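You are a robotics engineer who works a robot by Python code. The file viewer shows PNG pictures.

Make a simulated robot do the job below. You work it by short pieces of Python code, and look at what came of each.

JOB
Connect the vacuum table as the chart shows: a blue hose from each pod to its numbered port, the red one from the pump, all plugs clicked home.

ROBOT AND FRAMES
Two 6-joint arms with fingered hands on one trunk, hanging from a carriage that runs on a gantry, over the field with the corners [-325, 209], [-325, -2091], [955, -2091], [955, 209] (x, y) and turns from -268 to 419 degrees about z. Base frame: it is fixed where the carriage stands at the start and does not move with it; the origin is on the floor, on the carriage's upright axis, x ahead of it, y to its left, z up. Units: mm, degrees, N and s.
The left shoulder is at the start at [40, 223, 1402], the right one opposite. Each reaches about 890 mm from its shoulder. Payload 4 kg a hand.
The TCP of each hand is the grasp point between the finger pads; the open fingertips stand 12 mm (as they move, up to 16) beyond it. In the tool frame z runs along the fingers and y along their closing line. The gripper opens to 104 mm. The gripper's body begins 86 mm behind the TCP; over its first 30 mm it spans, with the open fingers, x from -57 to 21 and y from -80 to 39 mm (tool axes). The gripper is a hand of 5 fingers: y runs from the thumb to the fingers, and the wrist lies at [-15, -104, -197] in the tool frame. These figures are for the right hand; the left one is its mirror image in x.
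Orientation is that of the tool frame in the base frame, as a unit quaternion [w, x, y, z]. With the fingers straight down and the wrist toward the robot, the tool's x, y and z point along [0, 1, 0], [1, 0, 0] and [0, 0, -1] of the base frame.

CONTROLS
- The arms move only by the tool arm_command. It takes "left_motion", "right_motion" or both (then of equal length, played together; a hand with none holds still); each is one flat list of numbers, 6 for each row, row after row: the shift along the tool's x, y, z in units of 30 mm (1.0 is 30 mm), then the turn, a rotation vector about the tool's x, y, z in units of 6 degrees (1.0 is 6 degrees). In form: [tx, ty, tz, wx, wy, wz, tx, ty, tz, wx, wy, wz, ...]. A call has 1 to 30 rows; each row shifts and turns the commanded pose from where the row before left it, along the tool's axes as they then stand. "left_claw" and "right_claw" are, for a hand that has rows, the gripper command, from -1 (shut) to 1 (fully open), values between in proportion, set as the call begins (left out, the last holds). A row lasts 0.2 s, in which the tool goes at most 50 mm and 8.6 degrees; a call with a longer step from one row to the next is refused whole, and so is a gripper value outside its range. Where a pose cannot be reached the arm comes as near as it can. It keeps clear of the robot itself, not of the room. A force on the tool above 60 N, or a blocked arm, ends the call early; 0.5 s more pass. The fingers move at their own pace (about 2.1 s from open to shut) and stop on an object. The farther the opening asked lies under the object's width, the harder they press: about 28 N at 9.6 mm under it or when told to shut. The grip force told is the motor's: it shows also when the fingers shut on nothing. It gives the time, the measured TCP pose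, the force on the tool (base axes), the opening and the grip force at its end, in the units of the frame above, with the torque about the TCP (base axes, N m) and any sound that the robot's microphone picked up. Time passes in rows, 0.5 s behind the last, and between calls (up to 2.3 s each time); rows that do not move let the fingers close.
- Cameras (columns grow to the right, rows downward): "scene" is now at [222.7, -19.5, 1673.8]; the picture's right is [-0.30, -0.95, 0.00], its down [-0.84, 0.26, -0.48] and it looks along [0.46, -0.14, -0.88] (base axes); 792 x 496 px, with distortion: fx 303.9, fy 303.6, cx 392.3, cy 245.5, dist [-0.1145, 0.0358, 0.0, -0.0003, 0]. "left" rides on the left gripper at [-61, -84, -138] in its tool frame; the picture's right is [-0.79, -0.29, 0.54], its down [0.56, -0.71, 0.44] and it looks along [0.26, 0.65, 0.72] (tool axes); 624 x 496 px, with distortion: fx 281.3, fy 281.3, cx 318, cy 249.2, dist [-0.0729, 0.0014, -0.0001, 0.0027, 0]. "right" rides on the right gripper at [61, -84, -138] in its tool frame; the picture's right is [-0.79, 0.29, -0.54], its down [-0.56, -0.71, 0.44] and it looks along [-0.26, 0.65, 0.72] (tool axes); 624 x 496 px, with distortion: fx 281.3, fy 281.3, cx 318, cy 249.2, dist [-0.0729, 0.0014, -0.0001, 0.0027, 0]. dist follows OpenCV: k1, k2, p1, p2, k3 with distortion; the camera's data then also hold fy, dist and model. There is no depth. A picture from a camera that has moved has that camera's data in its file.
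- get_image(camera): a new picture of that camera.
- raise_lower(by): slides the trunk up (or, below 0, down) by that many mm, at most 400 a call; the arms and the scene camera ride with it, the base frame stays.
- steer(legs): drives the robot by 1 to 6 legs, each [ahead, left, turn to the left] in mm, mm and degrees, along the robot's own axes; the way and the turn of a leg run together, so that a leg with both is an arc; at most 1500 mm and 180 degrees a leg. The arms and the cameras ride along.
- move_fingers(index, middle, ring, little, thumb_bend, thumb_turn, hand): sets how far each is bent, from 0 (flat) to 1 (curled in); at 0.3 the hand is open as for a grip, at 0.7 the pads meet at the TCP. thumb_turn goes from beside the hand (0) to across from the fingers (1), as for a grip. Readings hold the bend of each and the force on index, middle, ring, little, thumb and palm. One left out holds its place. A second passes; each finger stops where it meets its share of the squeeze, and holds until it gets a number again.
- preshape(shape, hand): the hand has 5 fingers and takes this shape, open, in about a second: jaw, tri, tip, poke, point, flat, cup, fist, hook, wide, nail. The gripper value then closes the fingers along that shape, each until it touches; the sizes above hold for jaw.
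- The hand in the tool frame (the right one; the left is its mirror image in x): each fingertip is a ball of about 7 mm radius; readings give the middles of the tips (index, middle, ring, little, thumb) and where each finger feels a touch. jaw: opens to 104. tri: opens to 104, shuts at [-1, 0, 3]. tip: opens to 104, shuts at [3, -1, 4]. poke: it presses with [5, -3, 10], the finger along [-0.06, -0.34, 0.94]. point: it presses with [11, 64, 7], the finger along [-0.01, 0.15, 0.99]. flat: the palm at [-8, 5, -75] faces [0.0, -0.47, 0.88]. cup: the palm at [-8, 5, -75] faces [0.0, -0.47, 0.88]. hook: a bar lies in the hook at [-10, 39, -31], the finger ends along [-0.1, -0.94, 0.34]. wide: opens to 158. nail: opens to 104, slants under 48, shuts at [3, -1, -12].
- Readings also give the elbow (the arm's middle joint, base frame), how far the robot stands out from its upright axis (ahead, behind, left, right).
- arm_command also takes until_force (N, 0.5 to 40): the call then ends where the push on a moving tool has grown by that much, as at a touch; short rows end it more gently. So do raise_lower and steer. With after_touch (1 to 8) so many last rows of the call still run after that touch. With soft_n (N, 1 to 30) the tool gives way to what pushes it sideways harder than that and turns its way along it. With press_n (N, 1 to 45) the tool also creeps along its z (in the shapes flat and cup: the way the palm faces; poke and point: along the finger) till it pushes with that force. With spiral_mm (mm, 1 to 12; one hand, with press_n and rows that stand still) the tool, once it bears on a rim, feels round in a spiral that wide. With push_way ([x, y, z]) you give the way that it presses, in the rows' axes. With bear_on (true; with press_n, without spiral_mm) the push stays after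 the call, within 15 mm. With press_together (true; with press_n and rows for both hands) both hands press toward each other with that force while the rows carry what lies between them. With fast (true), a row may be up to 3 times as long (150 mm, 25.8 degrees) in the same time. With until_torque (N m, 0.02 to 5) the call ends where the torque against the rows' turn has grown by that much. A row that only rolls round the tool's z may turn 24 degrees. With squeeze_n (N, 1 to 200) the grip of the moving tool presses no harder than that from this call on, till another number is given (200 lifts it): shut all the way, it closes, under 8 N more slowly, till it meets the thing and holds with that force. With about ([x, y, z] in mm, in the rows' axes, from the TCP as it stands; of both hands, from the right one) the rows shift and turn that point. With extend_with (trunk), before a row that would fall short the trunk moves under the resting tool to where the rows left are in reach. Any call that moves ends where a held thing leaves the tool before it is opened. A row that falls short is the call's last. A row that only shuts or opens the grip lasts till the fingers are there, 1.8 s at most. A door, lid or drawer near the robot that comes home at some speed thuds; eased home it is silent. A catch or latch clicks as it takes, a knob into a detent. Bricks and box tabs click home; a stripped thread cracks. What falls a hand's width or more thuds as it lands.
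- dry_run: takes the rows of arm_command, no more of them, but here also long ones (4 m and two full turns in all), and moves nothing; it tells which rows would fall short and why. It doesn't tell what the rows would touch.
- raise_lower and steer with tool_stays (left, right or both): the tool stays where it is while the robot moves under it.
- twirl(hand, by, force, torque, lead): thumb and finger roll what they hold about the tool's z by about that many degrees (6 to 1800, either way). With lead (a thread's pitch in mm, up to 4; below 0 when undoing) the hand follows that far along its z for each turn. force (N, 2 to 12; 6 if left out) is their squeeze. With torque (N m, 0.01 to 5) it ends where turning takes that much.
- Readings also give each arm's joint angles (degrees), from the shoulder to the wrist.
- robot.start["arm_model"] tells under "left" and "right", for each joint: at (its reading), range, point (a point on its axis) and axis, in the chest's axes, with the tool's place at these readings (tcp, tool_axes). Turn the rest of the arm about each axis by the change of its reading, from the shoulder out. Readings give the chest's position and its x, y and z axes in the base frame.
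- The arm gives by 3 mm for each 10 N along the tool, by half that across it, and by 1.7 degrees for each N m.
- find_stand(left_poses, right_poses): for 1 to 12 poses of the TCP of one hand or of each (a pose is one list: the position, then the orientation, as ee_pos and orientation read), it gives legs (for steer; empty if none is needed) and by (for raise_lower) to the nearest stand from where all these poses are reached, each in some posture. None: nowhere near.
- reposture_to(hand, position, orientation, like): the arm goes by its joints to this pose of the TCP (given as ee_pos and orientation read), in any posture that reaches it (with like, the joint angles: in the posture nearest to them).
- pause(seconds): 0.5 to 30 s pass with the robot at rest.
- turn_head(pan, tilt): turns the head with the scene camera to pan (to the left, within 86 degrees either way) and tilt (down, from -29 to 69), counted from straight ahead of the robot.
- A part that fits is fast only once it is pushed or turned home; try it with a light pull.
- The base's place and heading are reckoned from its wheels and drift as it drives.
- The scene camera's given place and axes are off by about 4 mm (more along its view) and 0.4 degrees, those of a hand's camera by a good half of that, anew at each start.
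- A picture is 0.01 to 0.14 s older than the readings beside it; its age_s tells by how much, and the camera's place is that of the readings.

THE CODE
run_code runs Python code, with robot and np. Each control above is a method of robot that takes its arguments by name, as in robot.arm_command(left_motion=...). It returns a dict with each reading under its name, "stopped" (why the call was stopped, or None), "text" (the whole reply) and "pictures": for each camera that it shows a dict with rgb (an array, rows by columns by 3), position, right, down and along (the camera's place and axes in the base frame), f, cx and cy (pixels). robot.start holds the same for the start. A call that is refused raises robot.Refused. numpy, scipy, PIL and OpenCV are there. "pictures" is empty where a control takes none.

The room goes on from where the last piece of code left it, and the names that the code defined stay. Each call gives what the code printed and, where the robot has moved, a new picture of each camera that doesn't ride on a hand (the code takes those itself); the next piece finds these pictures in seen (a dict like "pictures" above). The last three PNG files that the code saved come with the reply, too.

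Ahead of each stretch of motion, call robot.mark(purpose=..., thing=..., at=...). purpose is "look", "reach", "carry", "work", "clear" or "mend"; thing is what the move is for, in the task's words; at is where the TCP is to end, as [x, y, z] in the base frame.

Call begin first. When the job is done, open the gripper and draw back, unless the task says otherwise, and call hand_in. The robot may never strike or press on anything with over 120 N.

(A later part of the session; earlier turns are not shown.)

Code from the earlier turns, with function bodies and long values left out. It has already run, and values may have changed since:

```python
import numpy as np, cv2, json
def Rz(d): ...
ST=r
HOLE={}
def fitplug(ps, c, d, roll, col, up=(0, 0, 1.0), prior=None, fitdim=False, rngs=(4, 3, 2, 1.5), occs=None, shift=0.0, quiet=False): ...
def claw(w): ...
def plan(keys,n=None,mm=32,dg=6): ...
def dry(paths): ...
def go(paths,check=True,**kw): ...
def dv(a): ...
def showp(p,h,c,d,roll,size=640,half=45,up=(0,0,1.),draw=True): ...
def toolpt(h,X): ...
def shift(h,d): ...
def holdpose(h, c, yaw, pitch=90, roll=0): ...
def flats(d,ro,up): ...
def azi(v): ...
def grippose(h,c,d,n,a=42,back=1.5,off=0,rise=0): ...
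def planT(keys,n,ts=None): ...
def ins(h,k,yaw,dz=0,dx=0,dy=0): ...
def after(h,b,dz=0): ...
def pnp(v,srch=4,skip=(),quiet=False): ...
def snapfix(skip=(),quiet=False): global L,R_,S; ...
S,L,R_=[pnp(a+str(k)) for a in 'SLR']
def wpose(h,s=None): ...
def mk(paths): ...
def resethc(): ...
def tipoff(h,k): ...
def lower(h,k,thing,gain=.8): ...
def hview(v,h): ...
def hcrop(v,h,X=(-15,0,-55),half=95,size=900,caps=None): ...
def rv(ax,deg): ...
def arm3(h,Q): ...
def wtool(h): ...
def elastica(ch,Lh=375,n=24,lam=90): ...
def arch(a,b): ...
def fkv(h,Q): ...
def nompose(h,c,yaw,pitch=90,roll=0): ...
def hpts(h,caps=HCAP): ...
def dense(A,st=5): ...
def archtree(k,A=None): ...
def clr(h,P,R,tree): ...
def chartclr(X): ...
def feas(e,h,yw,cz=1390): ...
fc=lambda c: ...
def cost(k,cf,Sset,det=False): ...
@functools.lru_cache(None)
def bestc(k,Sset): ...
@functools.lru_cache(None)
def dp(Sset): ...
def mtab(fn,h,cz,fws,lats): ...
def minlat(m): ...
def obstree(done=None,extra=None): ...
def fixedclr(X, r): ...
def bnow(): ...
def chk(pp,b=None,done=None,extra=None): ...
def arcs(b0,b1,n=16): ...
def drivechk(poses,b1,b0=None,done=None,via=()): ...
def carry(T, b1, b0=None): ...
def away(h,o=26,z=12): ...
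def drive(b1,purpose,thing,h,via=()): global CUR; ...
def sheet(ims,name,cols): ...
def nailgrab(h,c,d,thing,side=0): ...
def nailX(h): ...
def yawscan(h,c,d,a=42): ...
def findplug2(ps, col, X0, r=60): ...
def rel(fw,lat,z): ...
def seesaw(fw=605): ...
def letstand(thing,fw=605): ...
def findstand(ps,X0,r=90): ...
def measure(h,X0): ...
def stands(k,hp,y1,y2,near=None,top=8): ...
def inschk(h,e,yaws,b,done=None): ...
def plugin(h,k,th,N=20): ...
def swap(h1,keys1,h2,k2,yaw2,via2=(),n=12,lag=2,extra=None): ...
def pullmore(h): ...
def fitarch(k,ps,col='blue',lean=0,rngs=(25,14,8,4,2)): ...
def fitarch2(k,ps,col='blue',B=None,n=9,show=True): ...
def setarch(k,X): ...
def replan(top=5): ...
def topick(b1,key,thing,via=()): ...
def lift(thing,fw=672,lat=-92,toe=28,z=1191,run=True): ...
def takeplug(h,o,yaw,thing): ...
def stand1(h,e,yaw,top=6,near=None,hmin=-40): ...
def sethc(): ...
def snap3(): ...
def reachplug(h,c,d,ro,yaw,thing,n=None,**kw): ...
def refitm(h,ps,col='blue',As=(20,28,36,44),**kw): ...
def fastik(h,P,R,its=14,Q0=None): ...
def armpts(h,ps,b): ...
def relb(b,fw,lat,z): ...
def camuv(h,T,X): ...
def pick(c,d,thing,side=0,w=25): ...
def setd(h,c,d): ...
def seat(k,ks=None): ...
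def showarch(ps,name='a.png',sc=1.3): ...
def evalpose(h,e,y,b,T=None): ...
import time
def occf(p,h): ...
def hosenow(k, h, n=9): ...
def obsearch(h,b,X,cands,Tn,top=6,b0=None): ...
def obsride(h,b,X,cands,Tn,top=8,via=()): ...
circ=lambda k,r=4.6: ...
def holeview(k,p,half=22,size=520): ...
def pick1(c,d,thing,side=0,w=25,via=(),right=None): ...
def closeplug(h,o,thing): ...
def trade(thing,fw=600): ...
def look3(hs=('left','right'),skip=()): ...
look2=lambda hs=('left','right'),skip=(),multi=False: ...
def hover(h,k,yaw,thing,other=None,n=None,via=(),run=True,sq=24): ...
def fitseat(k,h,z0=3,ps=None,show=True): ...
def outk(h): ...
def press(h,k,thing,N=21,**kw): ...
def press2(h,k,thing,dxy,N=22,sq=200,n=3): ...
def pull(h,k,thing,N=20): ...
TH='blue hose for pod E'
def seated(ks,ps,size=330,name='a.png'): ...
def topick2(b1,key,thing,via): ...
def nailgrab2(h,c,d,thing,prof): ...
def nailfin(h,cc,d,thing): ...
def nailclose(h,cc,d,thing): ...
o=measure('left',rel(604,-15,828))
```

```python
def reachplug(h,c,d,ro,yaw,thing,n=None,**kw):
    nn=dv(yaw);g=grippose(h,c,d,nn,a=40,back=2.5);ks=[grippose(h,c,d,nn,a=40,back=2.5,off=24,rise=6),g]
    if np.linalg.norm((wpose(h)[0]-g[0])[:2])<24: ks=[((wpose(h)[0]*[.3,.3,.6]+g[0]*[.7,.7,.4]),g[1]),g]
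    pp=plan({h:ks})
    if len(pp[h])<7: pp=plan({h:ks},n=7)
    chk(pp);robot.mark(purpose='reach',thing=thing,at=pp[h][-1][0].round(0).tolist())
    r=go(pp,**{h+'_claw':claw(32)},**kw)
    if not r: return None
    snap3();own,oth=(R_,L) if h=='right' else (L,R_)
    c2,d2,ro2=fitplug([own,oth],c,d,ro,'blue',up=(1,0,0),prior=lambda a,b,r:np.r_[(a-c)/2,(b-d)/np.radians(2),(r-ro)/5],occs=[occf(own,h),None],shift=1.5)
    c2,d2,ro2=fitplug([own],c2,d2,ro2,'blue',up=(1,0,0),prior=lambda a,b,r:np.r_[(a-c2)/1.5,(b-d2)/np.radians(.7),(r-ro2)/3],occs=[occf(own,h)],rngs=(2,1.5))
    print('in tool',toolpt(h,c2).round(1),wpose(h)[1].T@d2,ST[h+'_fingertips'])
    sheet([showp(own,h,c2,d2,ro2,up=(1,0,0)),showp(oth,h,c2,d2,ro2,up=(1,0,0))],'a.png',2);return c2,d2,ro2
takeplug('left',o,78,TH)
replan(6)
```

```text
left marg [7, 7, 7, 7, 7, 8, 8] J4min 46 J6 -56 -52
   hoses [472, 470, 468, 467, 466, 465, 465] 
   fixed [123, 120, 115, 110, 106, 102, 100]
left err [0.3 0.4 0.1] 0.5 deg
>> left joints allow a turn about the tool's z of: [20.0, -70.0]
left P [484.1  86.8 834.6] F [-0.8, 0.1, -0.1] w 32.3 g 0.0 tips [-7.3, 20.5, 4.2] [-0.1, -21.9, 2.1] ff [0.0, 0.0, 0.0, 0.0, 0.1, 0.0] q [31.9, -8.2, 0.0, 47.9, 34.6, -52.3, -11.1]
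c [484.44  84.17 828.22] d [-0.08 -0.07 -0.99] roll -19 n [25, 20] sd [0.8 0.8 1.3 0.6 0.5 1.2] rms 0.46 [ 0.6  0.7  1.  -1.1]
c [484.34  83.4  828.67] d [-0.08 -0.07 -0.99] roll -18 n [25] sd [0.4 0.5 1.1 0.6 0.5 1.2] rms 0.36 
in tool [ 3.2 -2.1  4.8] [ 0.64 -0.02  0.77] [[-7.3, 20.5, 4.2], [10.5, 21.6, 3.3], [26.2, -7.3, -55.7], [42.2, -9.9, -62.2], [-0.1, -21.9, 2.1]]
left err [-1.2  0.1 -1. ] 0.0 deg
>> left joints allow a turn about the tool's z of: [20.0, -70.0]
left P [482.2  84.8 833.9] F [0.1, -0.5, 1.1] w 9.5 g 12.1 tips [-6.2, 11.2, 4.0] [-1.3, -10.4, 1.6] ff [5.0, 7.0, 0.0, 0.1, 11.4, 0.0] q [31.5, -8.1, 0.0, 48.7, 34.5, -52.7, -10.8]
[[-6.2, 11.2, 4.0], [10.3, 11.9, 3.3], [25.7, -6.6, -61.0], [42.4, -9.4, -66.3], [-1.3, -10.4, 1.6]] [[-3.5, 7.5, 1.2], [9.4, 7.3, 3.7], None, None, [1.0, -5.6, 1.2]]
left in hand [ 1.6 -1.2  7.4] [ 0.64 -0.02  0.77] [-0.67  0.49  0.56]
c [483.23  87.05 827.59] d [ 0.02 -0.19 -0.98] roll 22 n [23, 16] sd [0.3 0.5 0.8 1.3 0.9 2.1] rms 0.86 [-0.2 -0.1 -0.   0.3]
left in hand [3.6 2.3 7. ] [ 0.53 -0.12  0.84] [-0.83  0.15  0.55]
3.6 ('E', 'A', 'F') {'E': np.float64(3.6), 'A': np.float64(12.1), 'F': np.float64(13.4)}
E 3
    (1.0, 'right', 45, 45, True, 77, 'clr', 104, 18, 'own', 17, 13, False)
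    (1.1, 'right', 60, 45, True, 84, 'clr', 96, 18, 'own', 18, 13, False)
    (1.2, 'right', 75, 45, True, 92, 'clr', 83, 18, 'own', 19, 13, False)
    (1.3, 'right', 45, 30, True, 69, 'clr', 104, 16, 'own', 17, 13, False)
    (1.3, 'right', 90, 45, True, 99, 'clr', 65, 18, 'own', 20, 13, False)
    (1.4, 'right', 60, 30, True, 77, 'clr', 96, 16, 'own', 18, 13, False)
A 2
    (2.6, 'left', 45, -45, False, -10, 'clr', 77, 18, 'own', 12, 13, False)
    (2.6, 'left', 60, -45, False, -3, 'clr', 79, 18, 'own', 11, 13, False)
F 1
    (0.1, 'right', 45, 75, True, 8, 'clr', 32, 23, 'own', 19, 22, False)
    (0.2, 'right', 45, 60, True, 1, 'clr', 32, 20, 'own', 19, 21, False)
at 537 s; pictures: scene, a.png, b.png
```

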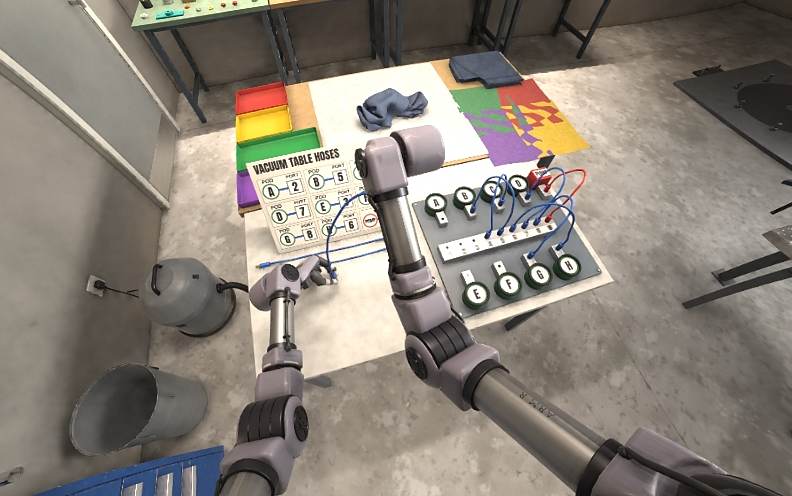

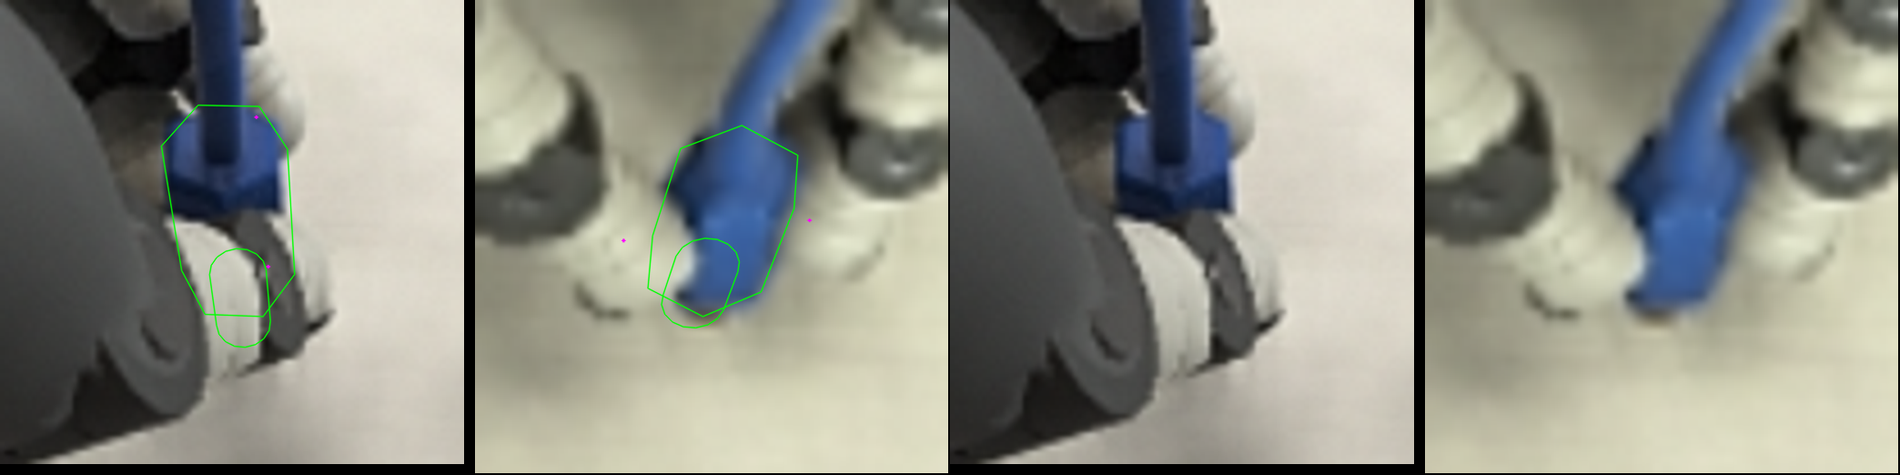

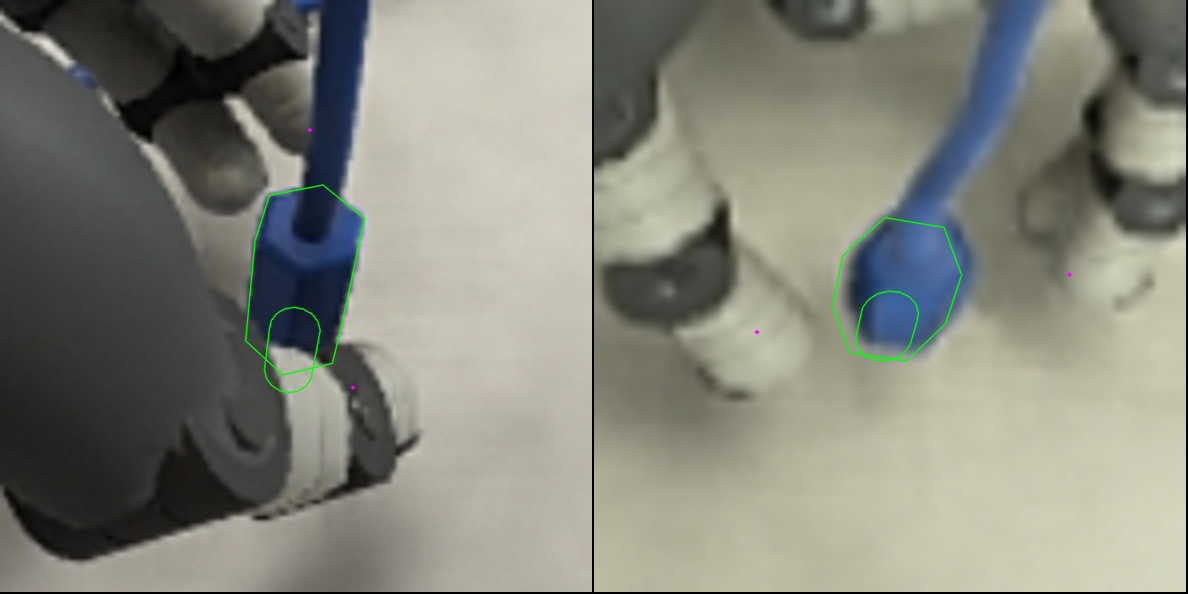

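```python
setd('left',(3.6,1.3,6.8),(.54,-.1,.84));setd('right',(-3,-1,5.6),(-.55,-.07,.83))
T=obstree()
inschk('left','3',range(15,66,10),(560,-380,45,1390));inschk('right','E',range(-10,61,10),(400,-250,45,1390))
for y1,y2 in((15,45),(15,30),(30,45),(30,30),(45,45)): print(y1,y2);stands('E','right',y1,y2,top=4)
```

```text
left 3 [(15, 'm10', 'J4 53', 'h7', 'f65'), (25, 'm6', 'J4 63', 'h12', 'f67'), (35, 'm2', 'J4 69', 'h14', 'f66'), (45, 'm-1', 'J4 73', 'h16', 'f69'), (55, 'm-5', 'J4 74', 'h17', 'f75'), (65, 'm-9', 'J4 73', 'h18', 'f84')]
right E [(-10, 'm-11', 'J4 85', 'h121', 'f9'), (0, 'm-8', 'J4 90', 'h118', 'f11'), (10, 'm-4', 'J4 94', 'h115', 'f11'), (20, 'm0', 'J4 96', 'h112', 'f11'), (30, 'm5', 'J4 97', 'h108', 'f13'), (40, 'm10', 'J4 96', 'h104', 'f11'), (50, 'm14', 'J4 93', 'h98', 'f10'), (60, 'm17', 'J4 89', 'h93', 'f9')]
15 45
(315, 65, -15) -5.7 -8.3 942
(315, 95, -20) -4.6 -8.3 985
(330, 95, -20) -5.8 -8.4 980
(315, -145, 15) -7.2 -9.9 662
15 30
(315, -160, 20) -3.4 -6.5 634
(315, -130, 15) -4.3 -7.3 675
(330, -175, 25) -4.3 -7.6 599
(315, -145, 20) -4.3 -7.6 647
30 45
(315, -175, 15) -3.6 -6.4 637
(360, -265, 30) -3.9 -7.0 492
(330, -205, 20) -4.2 -7.0 588
(315, -70, 0) -4.0 -6.5 773
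30 30
(315, -190, 20) -0.6 -3.6 609
(315, -175, 20) -0.5 -3.7 622
(345, -205, 25) -1.5 -4.7 565
(315, -145, 15) -1.5 -4.4 662
45 45
(330, -250, 20) 0.1 -2.9 552
(345, -265, 25) -0.2 -3.3 516
(330, -235, 20) -0.3 -3.2 564
(345, -280, 25) -0.6 -3.5 504
at 537 s; pictures: none, as the robot has not moved
```

```python
t0=time.time();res=[]
for hd in (0,10,20,30,40):
  for x in range(240,481,40):
    for y in range(-360,41,40):
        b=(x,y,hd,1390)
        ll=evalpose('left','3',32,b,T)
        if ll[0]<1 or ll[1]<25: continue
        rr=[(yw,)+evalpose('right','E',yw,b,T) for yw in (30,45)]
        rr=[q for q in rr if q[1]>1 and q[2]>25]
        if rr: res.append((b,ll,rr[0]))
print(time.time()-t0,len(res))
res.sort(key=lambda r:-min(r[1][0],r[2][1])+r[2][0]/10)
for r_ in res[:14]: print(r_[0],np.round(r_[1]),np.round(r_[2]))
```

```text
15.05305004119873 0
at 537 s; pictures: none, as the robot has not moved
```

```python
bA=(590,-375,42,1390);inschk('left','3',range(25,51,5),bA)
for bB in ((520,-400,68,1390),(560,-410,72,1390),(500,-370,62,1390),(590,-400,76,1390)):
    print(bB,end=' ');inschk('right','E',range(5,46,10),bB)
def relof(b,X):
    u=np.array(X)[:2]-b[:2];return round(u@dv(b[2])[:2]),round(u@dv(b[2]-90)[:2])
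print(relof(bA,HOLE['3']),[relof(b,HOLE['E']) for b in((520,-400,68),(560,-410,72),(590,-400,76))])
for c_,y,p in(((985,-110,945),60,85),((1000,-120,950),55,85),((975,-105,960),70,80),((1010,-110,970),50,80)):
    Tr=holdpose('right',c_,y,p);o_,mg,Q=armpts('right',[Tr],bA);W=o_[0][0]@Rz(bA[2]).T+[bA[0],bA[1],bA[3]]
    print(c_,y,relof(bA,c_),'m',mg.round(),'h',round((T.query(W)[0]-o_[0][1]-3).min()),camuv('right',Tr,HOLE['3']+[0,0,30]),round(np.linalg.norm(c_-HOLE['3'])))
```

```text
left 3 [(25, 'm10', 'J4 74', 'h12', 'f67'), (30, 'm8', 'J4 77', 'h13', 'f66'), (35, 'm6', 'J4 80', 'h14', 'f66'), (40, 'm5', 'J4 81', 'h15', 'f67'), (45, 'm3', 'J4 83', 'h16', 'f69'), (50, 'm0', 'J4 83', 'h17', 'f72')]
(520, -400, 68, 1390) right E [(5, 'm-12', 'J4 85', 'h117', 'f11'), (15, 'm-10', 'J4 89', 'h114', 'f11'), (25, 'm-6', 'J4 93', 'h110', 'f11'), (35, 'm-2', 'J4 97', 'h106', 'f12'), (45, 'm3', 'J4 98', 'h101', 'f11')]
(560, -410, 72, 1390) right E [(5, 'm-15', 'J4 85', 'h117', 'f11'), (15, 'm-13', 'J4 89', 'h114', 'f11'), (25, 'm-10', 'J4 93', 'h110', 'f11'), (35, 'm-6', 'J4 97', 'h106', 'f12'), (45, 'm0', 'J4 100', 'h101', 'f11')]
(500, -370, 62, 1390) right E [(5, 'm-13', 'J4 86', 'h117', 'f11'), (15, 'm-11', 'J4 90', 'h114', 'f11'), (25, 'm-7', 'J4 94', 'h110', 'f11'), (35, 'm-2', 'J4 98', 'h106', 'f12'), (45, 'm2', 'J4 99', 'h101', 'f11')]
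(590, -400, 76, 1390) right E [(5, 'm-16', 'J4 88', 'h117', 'f11'), (15, 'm-15', 'J4 91', 'h114', 'f11'), (25, 'm-12', 'J4 96', 'h110', 'f11'), (35, 'm-8', 'J4 100', 'h106', 'f12'), (45, 'm-3', 'J4 104', 'h101', 'f11')]
(560, -113) [(482, 178), (465, 170), (435, 175)]
(985, -110, 945) 60 (471, 67) m [-4.] h 94 (227, 214, 'dist', 360) 227
(1000, -120, 950) 55 (475, 85) m [-2.] h 98 (200, 217, 'dist', 369) 242
(975, -105, 960) 70 (467, 57) m [-6.] h 105 (258, 214, 'dist', 366) 228
(1010, -110, 970) 50 (489, 84) m [-9.] h 96 (172, 229, 'dist', 365) 247
at 537 s; pictures: none, as the robot has not moved
```

```python
for bB in ((470,-385,72,1390),(450,-370,70,1390),(440,-400,70,1390)):
    print(bB,relof(bB,HOLE['E']),end=' ');inschk('right','E',range(5,46,10),bB)
for bA in ((780,-430,72,1390),(770,-420,70,1390),(790,-410,70,1390)):
    print(bA,relof(bA,HOLE['3']),end=' ');inschk('left','3',range(20,51,6),bA)
bB=(450,-370,70,1390)
for c_,y,p in(((660,110,950),25,85),((660,120,950),15,90),((640,120,950),25,85),((650,110,940),20,88)):
    Tl=holdpose('left',c_,y,p);o_,mg,Q=armpts('left',[Tl],bB);W=o_[0][0]@Rz(bB[2]).T+[bB[0],bB[1],bB[3]]
    print(c_,y,relof(bB,c_),'m',mg.round(),Q[0,2].round(),'f',round(fixedclr(W,o_[0][1])),camuv('left',Tl,HOLE['E']+[0,0,30]),round(np.linalg.norm(c_-HOLE['E'])))
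```

```text
(470, -385, 72, 1390) (469, 263) right E [(5, 'm0', 'J4 89', 'h117', 'f11'), (15, 'm2', 'J4 93', 'h114', 'f11'), (25, 'm6', 'J4 96', 'h110', 'f11'), (35, 'm11', 'J4 99', 'h106', 'f12'), (45, 'm17', 'J4 100', 'h101', 'f11')]
(450, -370, 70, 1390) (471, 270) right E [(5, 'm0', 'J4 90', 'h117', 'f11'), (15, 'm4', 'J4 93', 'h114', 'f11'), (25, 'm9', 'J4 96', 'h110', 'f11'), (35, 'm14', 'J4 99', 'h106', 'f12'), (45, 'm19', 'J4 100', 'h101', 'f11')]
(440, -400, 70, 1390) (503, 270) right E [(5, 'm1', 'J4 85', 'h117', 'f11'), (15, 'm4', 'J4 88', 'h114', 'f11'), (25, 'm9', 'J4 92', 'h110', 'f11'), (35, 'm13', 'J4 94', 'h106', 'f12'), (45, 'm18', 'J4 95', 'h101', 'f11')]
(780, -430, 72, 1390) (535, -16) left 3 [(20, 'm7', 'J4 47', 'h9', 'f69'), (26, 'm5', 'J4 55', 'h12', 'f67'), (32, 'm3', 'J4 62', 'h13', 'f66'), (38, 'm1', 'J4 67', 'h15', 'f67'), (44, 'm0', 'J4 72', 'h16', 'f69'), (50, 'm-2', 'J4 75', 'h17', 'f72')]
(770, -420, 70, 1390) (528, -22) left 3 [(20, 'm6', 'J4 53', 'h9', 'f69'), (26, 'm4', 'J4 60', 'h12', 'f67'), (32, 'm2', 'J4 66', 'h13', 'f66'), (38, 'm1', 'J4 71', 'h15', 'f67'), (44, 'm0', 'J4 75', 'h16', 'f69'), (50, 'm-2', 'J4 78', 'h17', 'f72')]
(790, -410, 70, 1390) (512, -37) left 3 [(20, 'm6', 'J4 60', 'h9', 'f69'), (26, 'm5', 'J4 66', 'h12', 'f67'), (32, 'm3', 'J4 72', 'h13', 'f66'), (38, 'm2', 'J4 76', 'h15', 'f67'), (44, 'm0', 'J4 80', 'h16', 'f69'), (50, 'm-1', 'J4 83', 'h17', 'f72')]
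(660, 110, 950) 25 (523, 33) m [-7.] 83.0 f 123 (453, 210, 'dist', 390) 266
(660, 120, 950) 15 (532, 30) m [1.] 69.0 f 105 (421, 212, 'dist', 407) 271
(640, 120, 950) 25 (525, 11) m [-4.] 84.0 f 114 (458, 201, 'dist', 408) 287
(650, 110, 940) 20 (519, 24) m [-2.] 77.0 f 113 (432, 202, 'dist', 400) 270
at 537 s; pictures: none, as the robot has not moved
```

```python
bA=(525,-335,40,1390);bB=(455,-345,64,1390)
print(relof(bA,HOLE['3']),relof(bB,HOLE['E']));inschk('left','3',range(20,45,6),bA);inschk('right','E',range(10,41,6),bB)
TLd=holdpose('left',(890,92,925),30);TRd=holdpose('right',relb(bA,470,165,945),45,80)
print(TRd[0],camuv('right',TRd,HOLE['3']+[0,0,30]),camuv('left',TLd,TRd[0]),np.linalg.norm(TRd[0]-HOLE['3']))
TL,TR=carry(TLd,bA),carry(TRd,bA)
kR=[holdpose('right',rel(585,165,1060),106,64),TR]
pp=plan({'left':[shift('left',[-2,-3,30]),TL],'right':kR},n=10);chk(pp);print(dry(pp),TL[0],TR[0])
drivechk({'left':TL,'right':TR},bA)
```

```text
(580, -60) (472, 226)
left 3 [(20, 'm5', 'J4 66', 'h9', 'f69'), (26, 'm2', 'J4 70', 'h12', 'f67'), (32, 'm0', 'J4 73', 'h13', 'f66'), (38, 'm-1', 'J4 75', 'h15', 'f67'), (44, 'm-4', 'J4 76', 'h16', 'f69')]
right E [(10, 'm-2', 'J4 92', 'h115', 'f11'), (16, 'm0', 'J4 94', 'h114', 'f11'), (22, 'm2', 'J4 97', 'h111', 'f11'), (28, 'm5', 'J4 98', 'h109', 'f13'), (34, 'm8', 'J4 100', 'h106', 'f12'), (40, 'm12', 'J4 100', 'h104', 'f11')]
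[ 991.12 -158.52  951.39] (164, 190, 'dist', 382) (671, 224, 'dist', 321) 273.5451440910507
left marg [7, 7, 6, 5, 4, 3, 3, 3, 4, 4] J4min 50 J6 -66 -53
   hoses [467, 468, 469, 472, 477, 485, 493, 502, 509, 515] 
   fixed [106, 111, 119, 130, 143, 157, 172, 186, 197, 204]
right marg [2, 3, 4, 5, 4, 4, 5, 6, 7, 8] J4min 88 J6 -91 -73
   hoses [321, 299, 274, 253, 241, 234, 229, 226, 226, 226] 
   fixed [218, 223, 231, 239, 248, 222, 198, 176, 155, 140]
   hands [182, 191, 204, 216, 222, 226, 223, 226, 231, 236]
(True, ['every row is in reach']) [435.95  31.51 932.5 ] [694.97 -46.55 951.39]
drive x max 537 y max -335
left drive hoses [515, 482, 448, 414, 379, 343, 307, 270, 234, 196, 159, 122, 85, 47] 
   fixed [204, 186, 171, 157, 143, 132, 122, 115, 110, 107, 107, 111, 101, 101]
right drive hoses [226, 207, 190, 177, 169, 164, 154, 151, 148, 142, 132, 127, 129, 137] 
   fixed [140, 128, 118, 102, 91, 85, 84, 84, 84, 84, 84, 84, 86, 94]
at 540 s; pictures: scene
```

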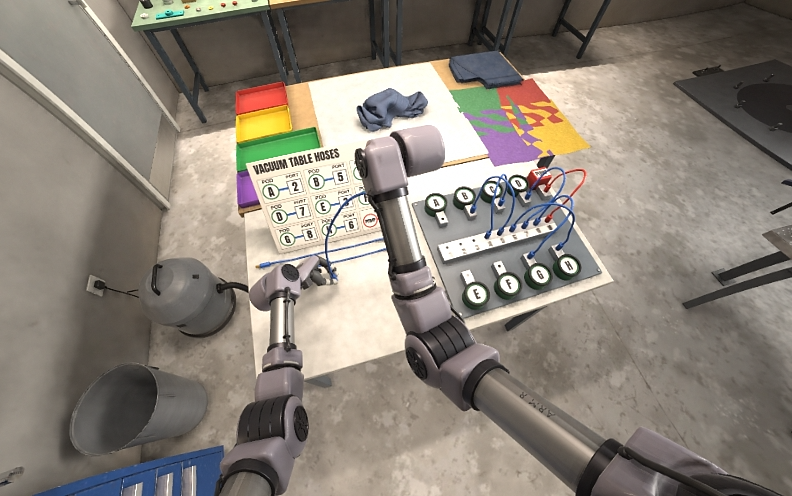

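```python
bA=(555,-368,40,1390)
print(relof(bA,HOLE['3']));inschk('left','3',range(20,45,6),bA)
TLd=holdpose('left',(888,90,925),32);TRd=holdpose('right',relb(bA,485,135,940),50,78)
print(TRd[0],camuv('right',TRd,HOLE['3']+[0,0,30]),np.linalg.norm(TRd[0]-HOLE['3']))
TL,TR=carry(TLd,bA),carry(TRd,bA)
kR=[holdpose('right',rel(585,150,1060),108,64),TR]
pp=plan({'left':[shift('left',[-4,-3,30]),TL],'right':kR},n=9);chk(pp);print(dry(pp),TL[0],TR[0])
drivechk({'left':TL,'right':TR},bA)
```

```text
(578, -105)
left 3 [(20, 'm10', 'J4 67', 'h9', 'f69'), (26, 'm8', 'J4 71', 'h12', 'f67'), (32, 'm6', 'J4 75', 'h13', 'f66'), (38, 'm4', 'J4 77', 'h15', 'f67'), (44, 'm1', 'J4 79', 'h16', 'f69')]
[1013.09 -158.76  946.36] (159, 178, 'dist', 382) 277.5003839081696
left marg [7, 6, 6, 5, 4, 5, 7, 9, 10] J4min 51 J6 -66 -54
   hoses [468, 470, 474, 484, 498, 514, 532, 548, 560] 
   fixed [107, 116, 126, 141, 157, 174, 189, 201, 209]
right marg [1, 2, 3, 3, 1, 2, 2, 2, 2] J4min 88 J6 -91 -75
   hoses [321, 300, 277, 261, 252, 248, 245, 245, 247] 
   fixed [219, 226, 235, 243, 243, 217, 195, 174, 161]
   hands [181, 189, 202, 212, 223, 222, 228, 237, 243]
(True, ['every row is in reach']) [391.77  26.28 932.5 ] [664.51 -32.07 946.36]
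drive x max 555 y max -368
left drive hoses [560, 523, 486, 449, 411, 372, 333, 293, 253, 212, 171, 131, 91, 50] 
   fixed [209, 190, 173, 159, 145, 133, 123, 116, 111, 108, 108, 113, 103, 103]
right drive hoses [247, 221, 197, 177, 161, 153, 146, 138, 137, 126, 118, 111, 114, 125] 
   fixed [161, 144, 129, 114, 96, 85, 80, 79, 80, 79, 79, 79, 83, 93]
at 542 s; pictures: scene
```

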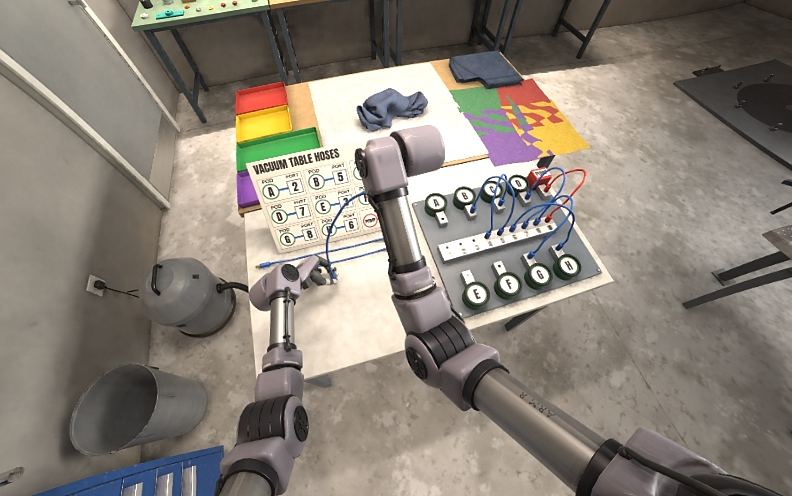

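```python
robot.mark(purpose='carry',thing=TH,at=TL[0].round(0).tolist())
r=go(pp,check=False);r=drive(bA,'carry',TH,'left');print(r['stopped']);look3(['left']);inschk('left','3',range(20,45,6),bnow())
```

```text
left err [-0.7  0.8  1.6] 0.6 deg
right err [ 1.9 -1.  -0.6] 0.3 deg
>> left joints allow a turn about the tool's z of: [100.0, -30.0]
>> right joints allow a turn about the tool's z of: [0.0, -100.0]
left P [391.1  27.  934.1] F [0.3, 0.6, -0.7] w 8.3 g 11.8 tips [-6.1, 10.2, 4.2] [0.5, -10.9, 2.7] ff [4.0, 8.2, 0.0, 0.0, 11.3, 0.1] q [10.4, -0.5, 0.0, 95.9, 34.1, -66.6, -0.8]
right P [666.5 -33.1 945.7] F [-0.2, -0.4, -0.4] w 6.5 g 12.3 tips [6.0, 10.7, 4.0] [-0.1, -13.5, 2.9] ff [6.8, 5.4, 0.1, 0.1, 11.0, 0.0] q [1.9, -8.2, 0.0, 111.0, 18.2, -75.7, -5.4]
[ 554.5 -368.4   40.3 1389.7]
None
S184 n [-0.03  0.08  0.53  0.01  0.04  0.02] {'1': 0.2, '2': 0.8, '3': 0.2, 'F': 0.4}
L184 n [ 0.36  0.71 -0.98 -0.05 -0.06 -0.1 ] {'1': 0.1, '2': 0.1, '3': 1.4, 'A': 0.2, 'E': 0.0, 'F': 0.1}
R184 n [ 0.25 -0.5   0.52 -0.13 -0.04 -0.2 ] {'1': 0.1, '2': 0.3, '3': 0.2, 'A': 1.6, 'E': 0.1, 'F': 0.0}
c [885.67  90.86 927.56] d [ 0.02 -0.03 -1.  ] roll -10 n [31, 37] sd [0.2 0.2 0.3 0.6 0.4 1.2] rms 0.76 [-0.1 -0.1 -0.   0.1]
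left in hand [3.6 1.9 5.3] [ 0.51 -0.09  0.86] [ 0.19  0.98 -0.01]
left 3 [(20, 'm9', 'J4 68', 'h8', 'f71'), (26, 'm7', 'J4 72', 'h11', 'f70'), (32, 'm4', 'J4 74', 'h12', 'f69'), (38, 'm2', 'J4 77', 'h14', 'f69'), (44, 'm0', 'J4 78', 'h15', 'f71')]
at 547 s; pictures: scene, a.png, b.png
```

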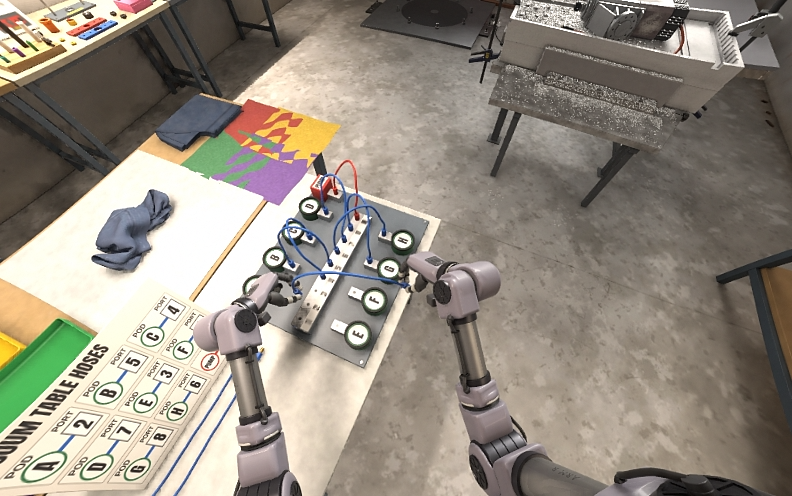

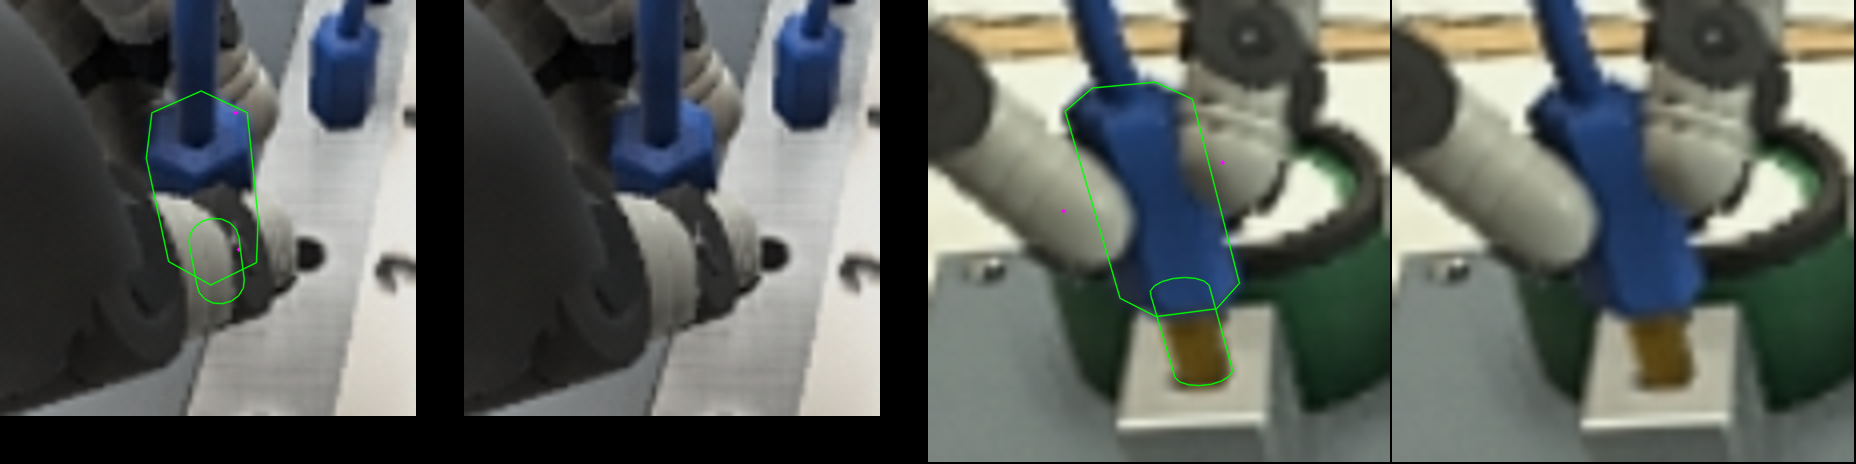

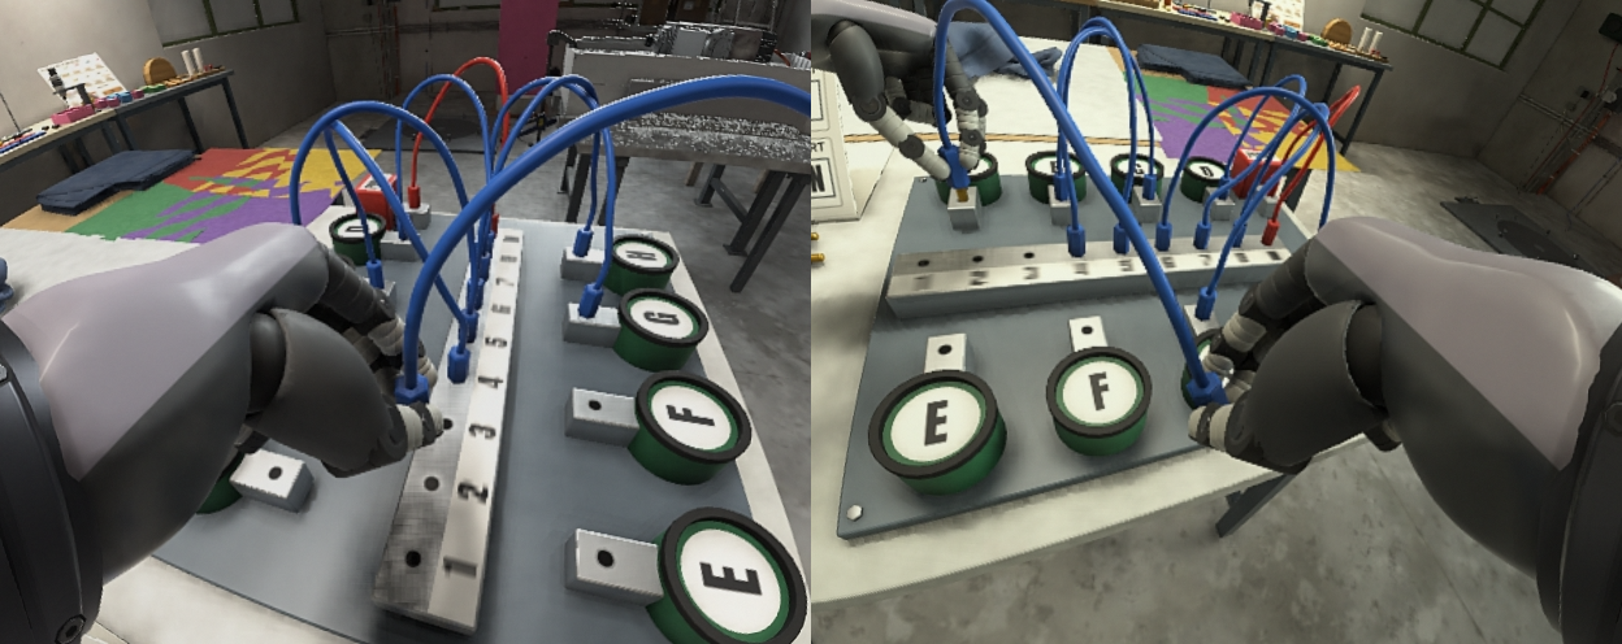

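```python
hover('left','3',28,'blue plug to port 3',sq=26);
```

```text
left marg [9, 8, 7, 7, 7] J4min 79 J6 -66 -60
   hoses [45, 35, 24, 16, 12] 
   fixed [99, 92, 87, 84, 83]
left err [ 1.6  0.2 -1.6] 0.3 deg
>> left joints allow a turn about the tool's z of: [60.0, -20.0]
left P [929.9  82.7 884.8] F [0.1, -0.6, -0.6] w 6.7 g 18.0 tips [-6.1, 10.2, 4.2] [0.4, -9.3, 3.7] ff [6.2, 11.5, 0.0, 0.1, 16.4, 0.0] q [17.1, -4.7, 0.0, 79.0, 33.3, -60.0, -10.7]
S185 n [-0.29  0.13  0.65 -0.02  0.   -0.19] {'1': 0.3, '2': 0.1, 'A': 5.5, 'F': 0.3}
L185 n [-0.5   0.53  0.24 -0.01 -0.09 -0.1 ] {'2': 0.1, 'A': 0.1, 'E': 0.0, 'F': 0.0}
R185 n [-0.14  0.07  0.17 -0.07  0.05 -0.1 ] {'1': 0.1, '2': 0.1, 'A': 0.0, 'E': 0.1, 'F': 0.1}
c [932.19  83.95 879.74] d [ 0.01  0.01 -1.  ] roll -0 n [28, 31] sd [0.3 0.2 0.4 0.6 0.6 1.2] rms 0.65 [-0.1 -0.1 -0.1  0.2]
left in hand [3.8 2.3 4.9] [ 0.51 -0.09  0.85] [ 0.19  0.98 -0.01]
tip (array([ 2. ,  0.2, 11.5]), array([ 0.01,  0.01, -1.  ]))
at 548 s; pictures: scene, a.png, b.png
```

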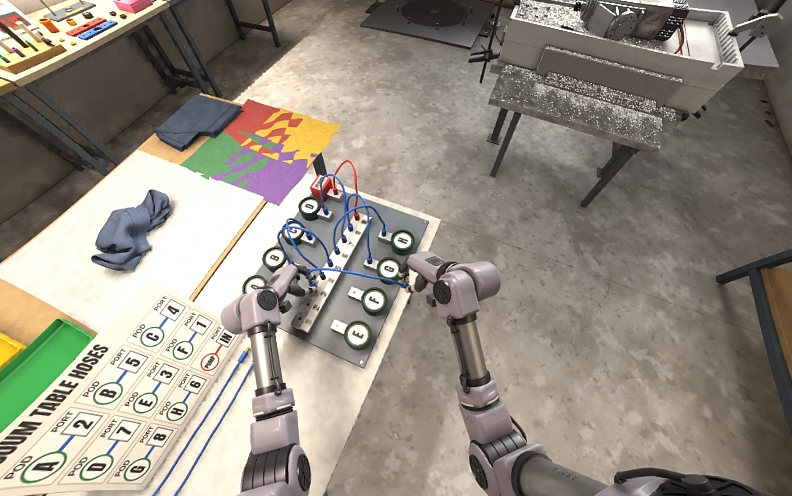

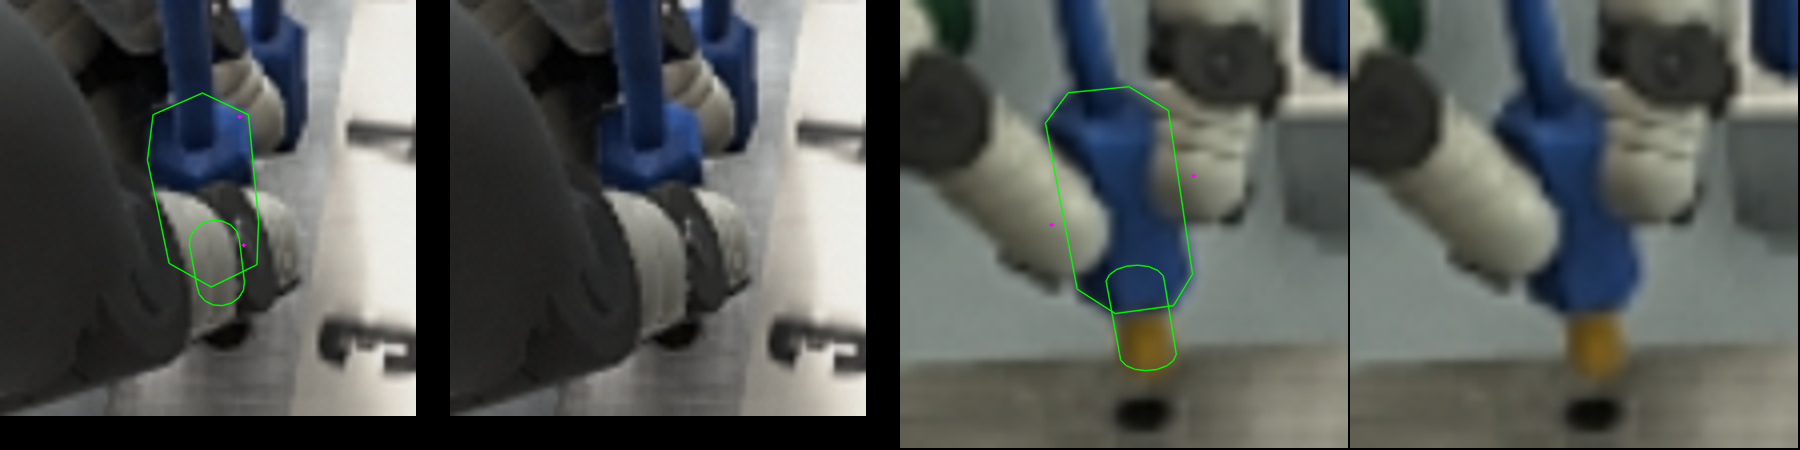

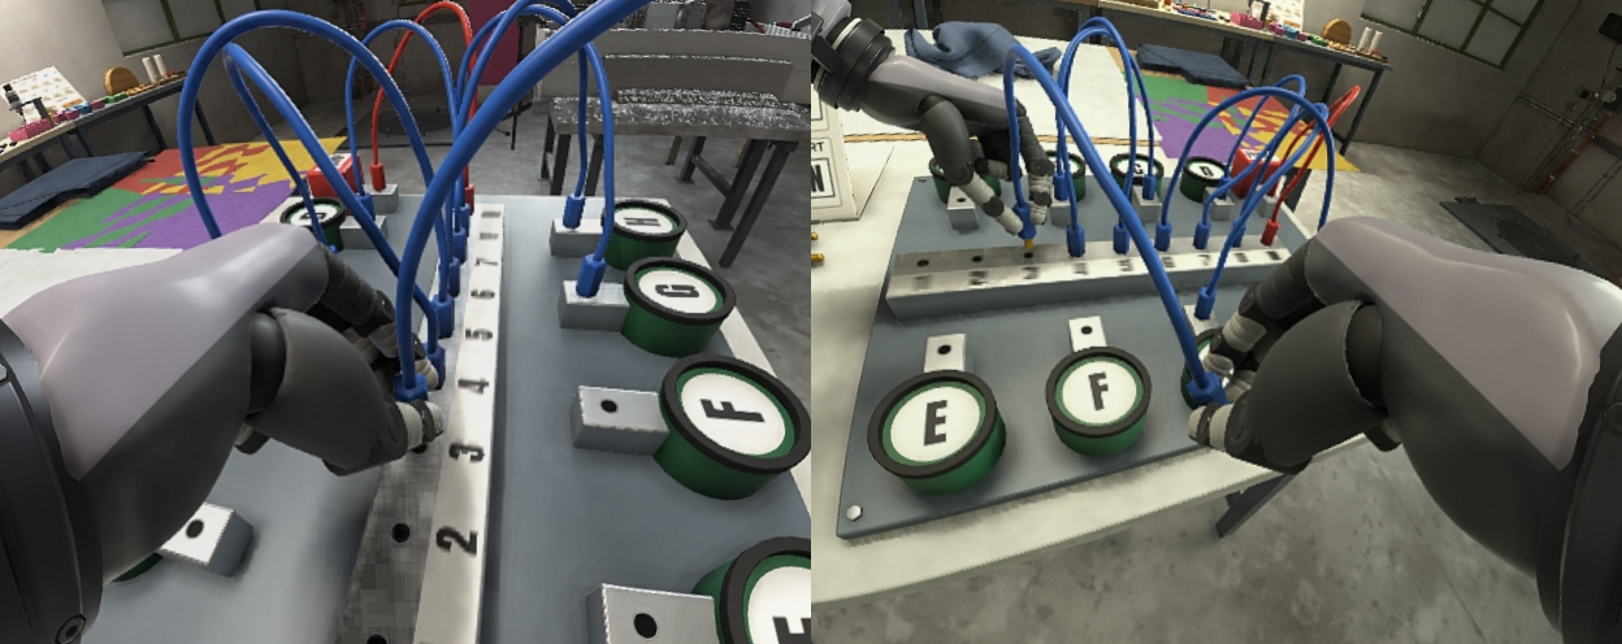

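```python
ok=plugin('left','3','the blue plug in port 3',N=22);print(ok)
```

```text
STOPPED: stopped in row 7 (left hand): the force on the tool changed by as much as was asked; the commanded pose now lies on the row's line, as far along as the tool got
left err [-0.7  1.4  6.7] 0.0 deg
>> left joints allow a turn about the tool's z of: [50.0, -20.0]
>> stopped in row 7 (left hand): the force on the tool changed by as much as was asked; the commanded pose now lies on the row's line, as far along as the tool got
left P [927.4  83.4 865.8] F [0.9, 1.7, -0.4] w 7.0 g 26.4 tips [-5.5, 9.0, 4.0] [-0.7, -9.0, 2.1] ff [9.1, 17.6, 0.0, 0.1, 23.7, 0.1] q [17.5, -4.1, 0.0, 75.1, 35.0, -57.6, -12.7]
tip (array([-0.7,  1.4, -8.3]), array([ 0.,  0., -1.]))
side [ 0.9  1.7 -0.4] [-4.4 -3.1]
heard snap
left P [927.5  82.4 858.1] F [0.8, -2.4, 22.4] w 7.7 g 27.8 tips [-6.1, 10.2, 4.0] [-1.3, -9.2, 2.3] ff [13.7, 18.8, 0.0, 0.0, 29.3, 0.0] q [17.1, -3.8, 0.0, 74.1, 36.5, -55.7, -14.4]
tip (array([ -0.2,   0.5, -15.9]), array([ 0.01,  0.01, -1.  ])) [[-4.1, 7.1, 2.3], [7.5, 9.5, 5.2], None, None, [0.0, -4.1, 1.9]]
>> heard: snap
left err [ -5.9  -2.7 -11.9] 1.0 deg
>> left joints allow a turn about the tool's z of: [50.0, -20.0]
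left P [927.5  81.9 860.4] F [0.2, 2.5, -2.8] w 7.1 g 28.0 tips [-6.1, 10.2, 4.0] [-0.6, -9.5, 1.9] ff [10.4, 17.0, 0.0, 0.0, 23.2, 0.0] q [17.5, -4.2, 0.0, 74.2, 35.0, -56.7, -13.2]
tip (array([ -0.7,  -0.1, -13.7]), array([-0.,  0., -1.]))
pull -2.8
True
at 553 s; pictures: scene, a.png
```

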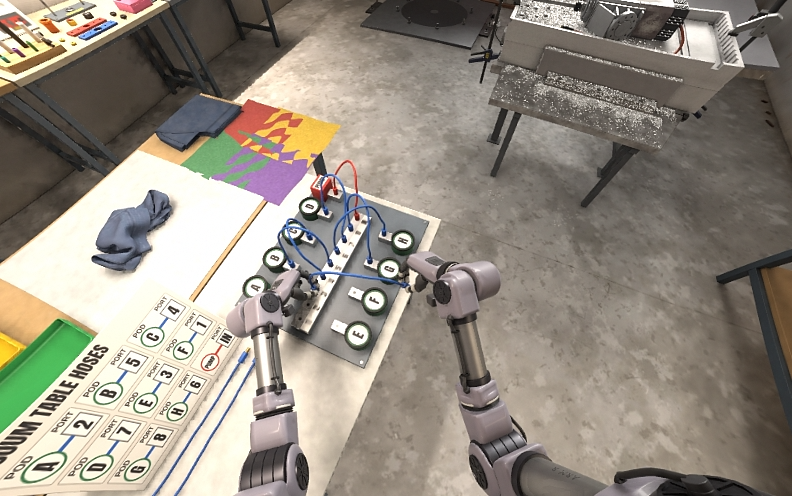

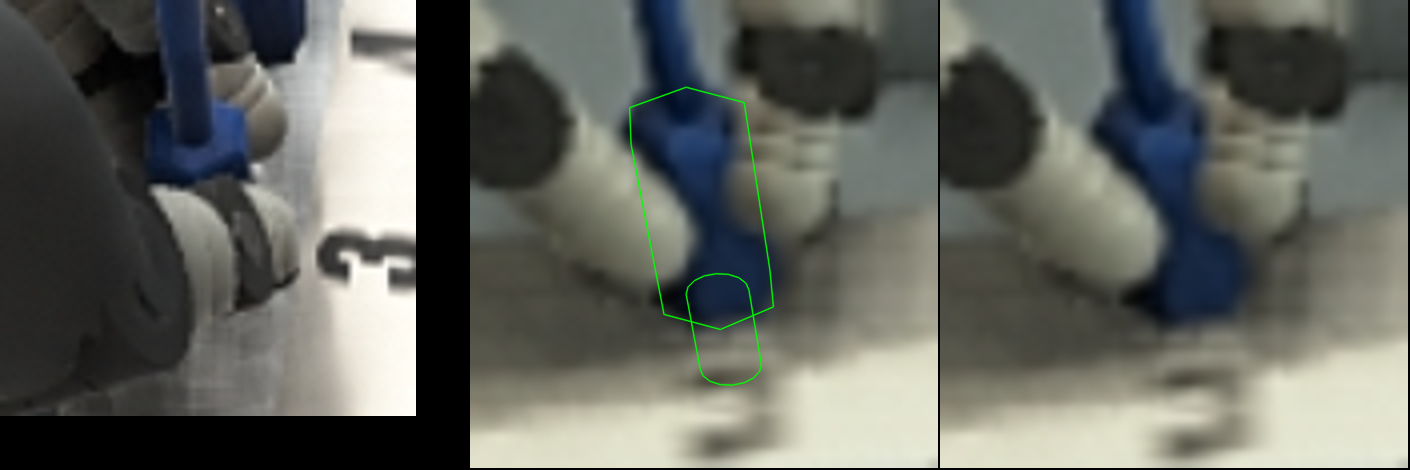

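```python
bB=(462,-375,69,1390);print(relof(bB,HOLE['E']));inschk('right','E',range(10,41,6),bB)
XE=hosenow('3','right');Tn=obstree(None,XE[:40])
cands=[(tuple(relb(bB,fw,lat,z).round()),69+yw,p) for fw in(500,530,560) for lat in(-150,-110,-70) for z in(930,970) for yw in(-50,-40,-30,-20) for p in(90,80)]
obsride('left',bB,HOLE['E']+[0,0,30],cands,Tn)
for t in np.linspace(0,1,5):
    bb=arcs(bnow(),bB,4)[int(t*4)-1] if t else bnow();o_,mg,Q=armpts('right',[wpose('right')],bb);print(np.round(bb),mg.round(),Q.round())
```

```text
(476, 249)
right E [(10, 'm0', 'J4 91', 'h115', 'f11'), (16, 'm1', 'J4 93', 'h114', 'f11'), (22, 'm4', 'J4 95', 'h111', 'f11'), (28, 'm7', 'J4 97', 'h109', 'f13'), (34, 'm10', 'J4 98', 'h106', 'f12'), (40, 'm13', 'J4 99', 'h104', 'f11')]
   (233, ((np.float64(538.0), np.float64(131.0), np.float64(930.0)), 49, 80), 6, 103, 104, 37, (568, 173, 'dist', 458), array([863.,  40., 936.]))
   (244, ((np.float64(538.0), np.float64(131.0), np.float64(930.0)), 39, 80), 9, 99, 98, 34, (518, 156, 'dist', 470), array([863.,  41., 936.]))
   (253, ((np.float64(538.0), np.float64(131.0), np.float64(930.0)), 29, 80), 11, 93, 94, 28, (472, 146, 'dist', 480), array([864.,  41., 936.]))
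   (253, ((np.float64(538.0), np.float64(131.0), np.float64(930.0)), 49, 90), 12, 99, 92, 40, (541, 213, 'dist', 476), array([863.,  41., 935.]))
   (255, ((np.float64(538.0), np.float64(131.0), np.float64(970.0)), 49, 80), 6, 108, 123, 47, (555, 199, 'dist', 477), array([863.,  40., 976.]))
   (264, ((np.float64(549.0), np.float64(159.0), np.float64(970.0)), 49, 80), 6, 102, 98, 31, (579, 209, 'dist', 474), array([886.,  60., 976.]))
   (265, ((np.float64(538.0), np.float64(131.0), np.float64(930.0)), 39, 90), 14, 93, 85, 35, (498, 193, 'dist', 487), array([863.,  42., 935.]))
   (266, ((np.float64(538.0), np.float64(131.0), np.float64(970.0)), 39, 80), 9, 104, 117, 46, (509, 182, 'dist', 489), array([863.,  41., 976.]))
[ 555. -368.   40. 1389.] [2.] [[  2.  -9. 111.  18. -76.  -6.]]
[ 555. -368.   40. 1389.] [2.] [[  2.  -9. 111.  18. -76.  -6.]]
[ 524. -365.   50. 1389.] [21.] [[ -4.  11. 115.  27. -68.  10.]]
[ 493. -367.   59. 1389.] [43.] [[-14.  32. 117.  33. -53.  28.]]
[ 462. -375.   69. 1389.] [67.] [[-34.  57. 114.  25. -28.  61.]]
at 553 s; pictures: none, as the robot has not moved
```

```python
kL=[away('left',26,14),nompose('left',(890,100,905),24,88),nompose('left',(868,55,930),14,85)]
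a=plan({'left':kL},n=7);pp={'left':[wpose('left')]*2+a['left']};chk(pp,extra=XE[6:40]);drivechk({'left':kL[-1]},bB)
Tb=carry(kL[-1],bnow(),bB);print(Tb[0],camuv('left',Tb,HOLE['E']+[0,0,30]))
```

```text
left marg [7, 7, 9, 10, 13, 15, 15, 14, 13] J4min 74 J6 -79 -56
   hoses [13, 13, 22, 30, 22, 27, 32, 33, 35] 
   fixed [69, 69, 60, 55, 62, 75, 93, 112, 119]
drive x max 555 y max -365
left drive hoses [63, 87, 111, 137, 163, 190, 218, 246, 274, 302, 330, 357, 385, 412] 
   fixed [119, 117, 116, 121, 111, 104, 97, 92, 87, 84, 82, 80, 80, 80]
[530.31 146.99 935.53] (537, 182, 'dist', 482)
at 553 s; pictures: none, as the robot has not moved
```

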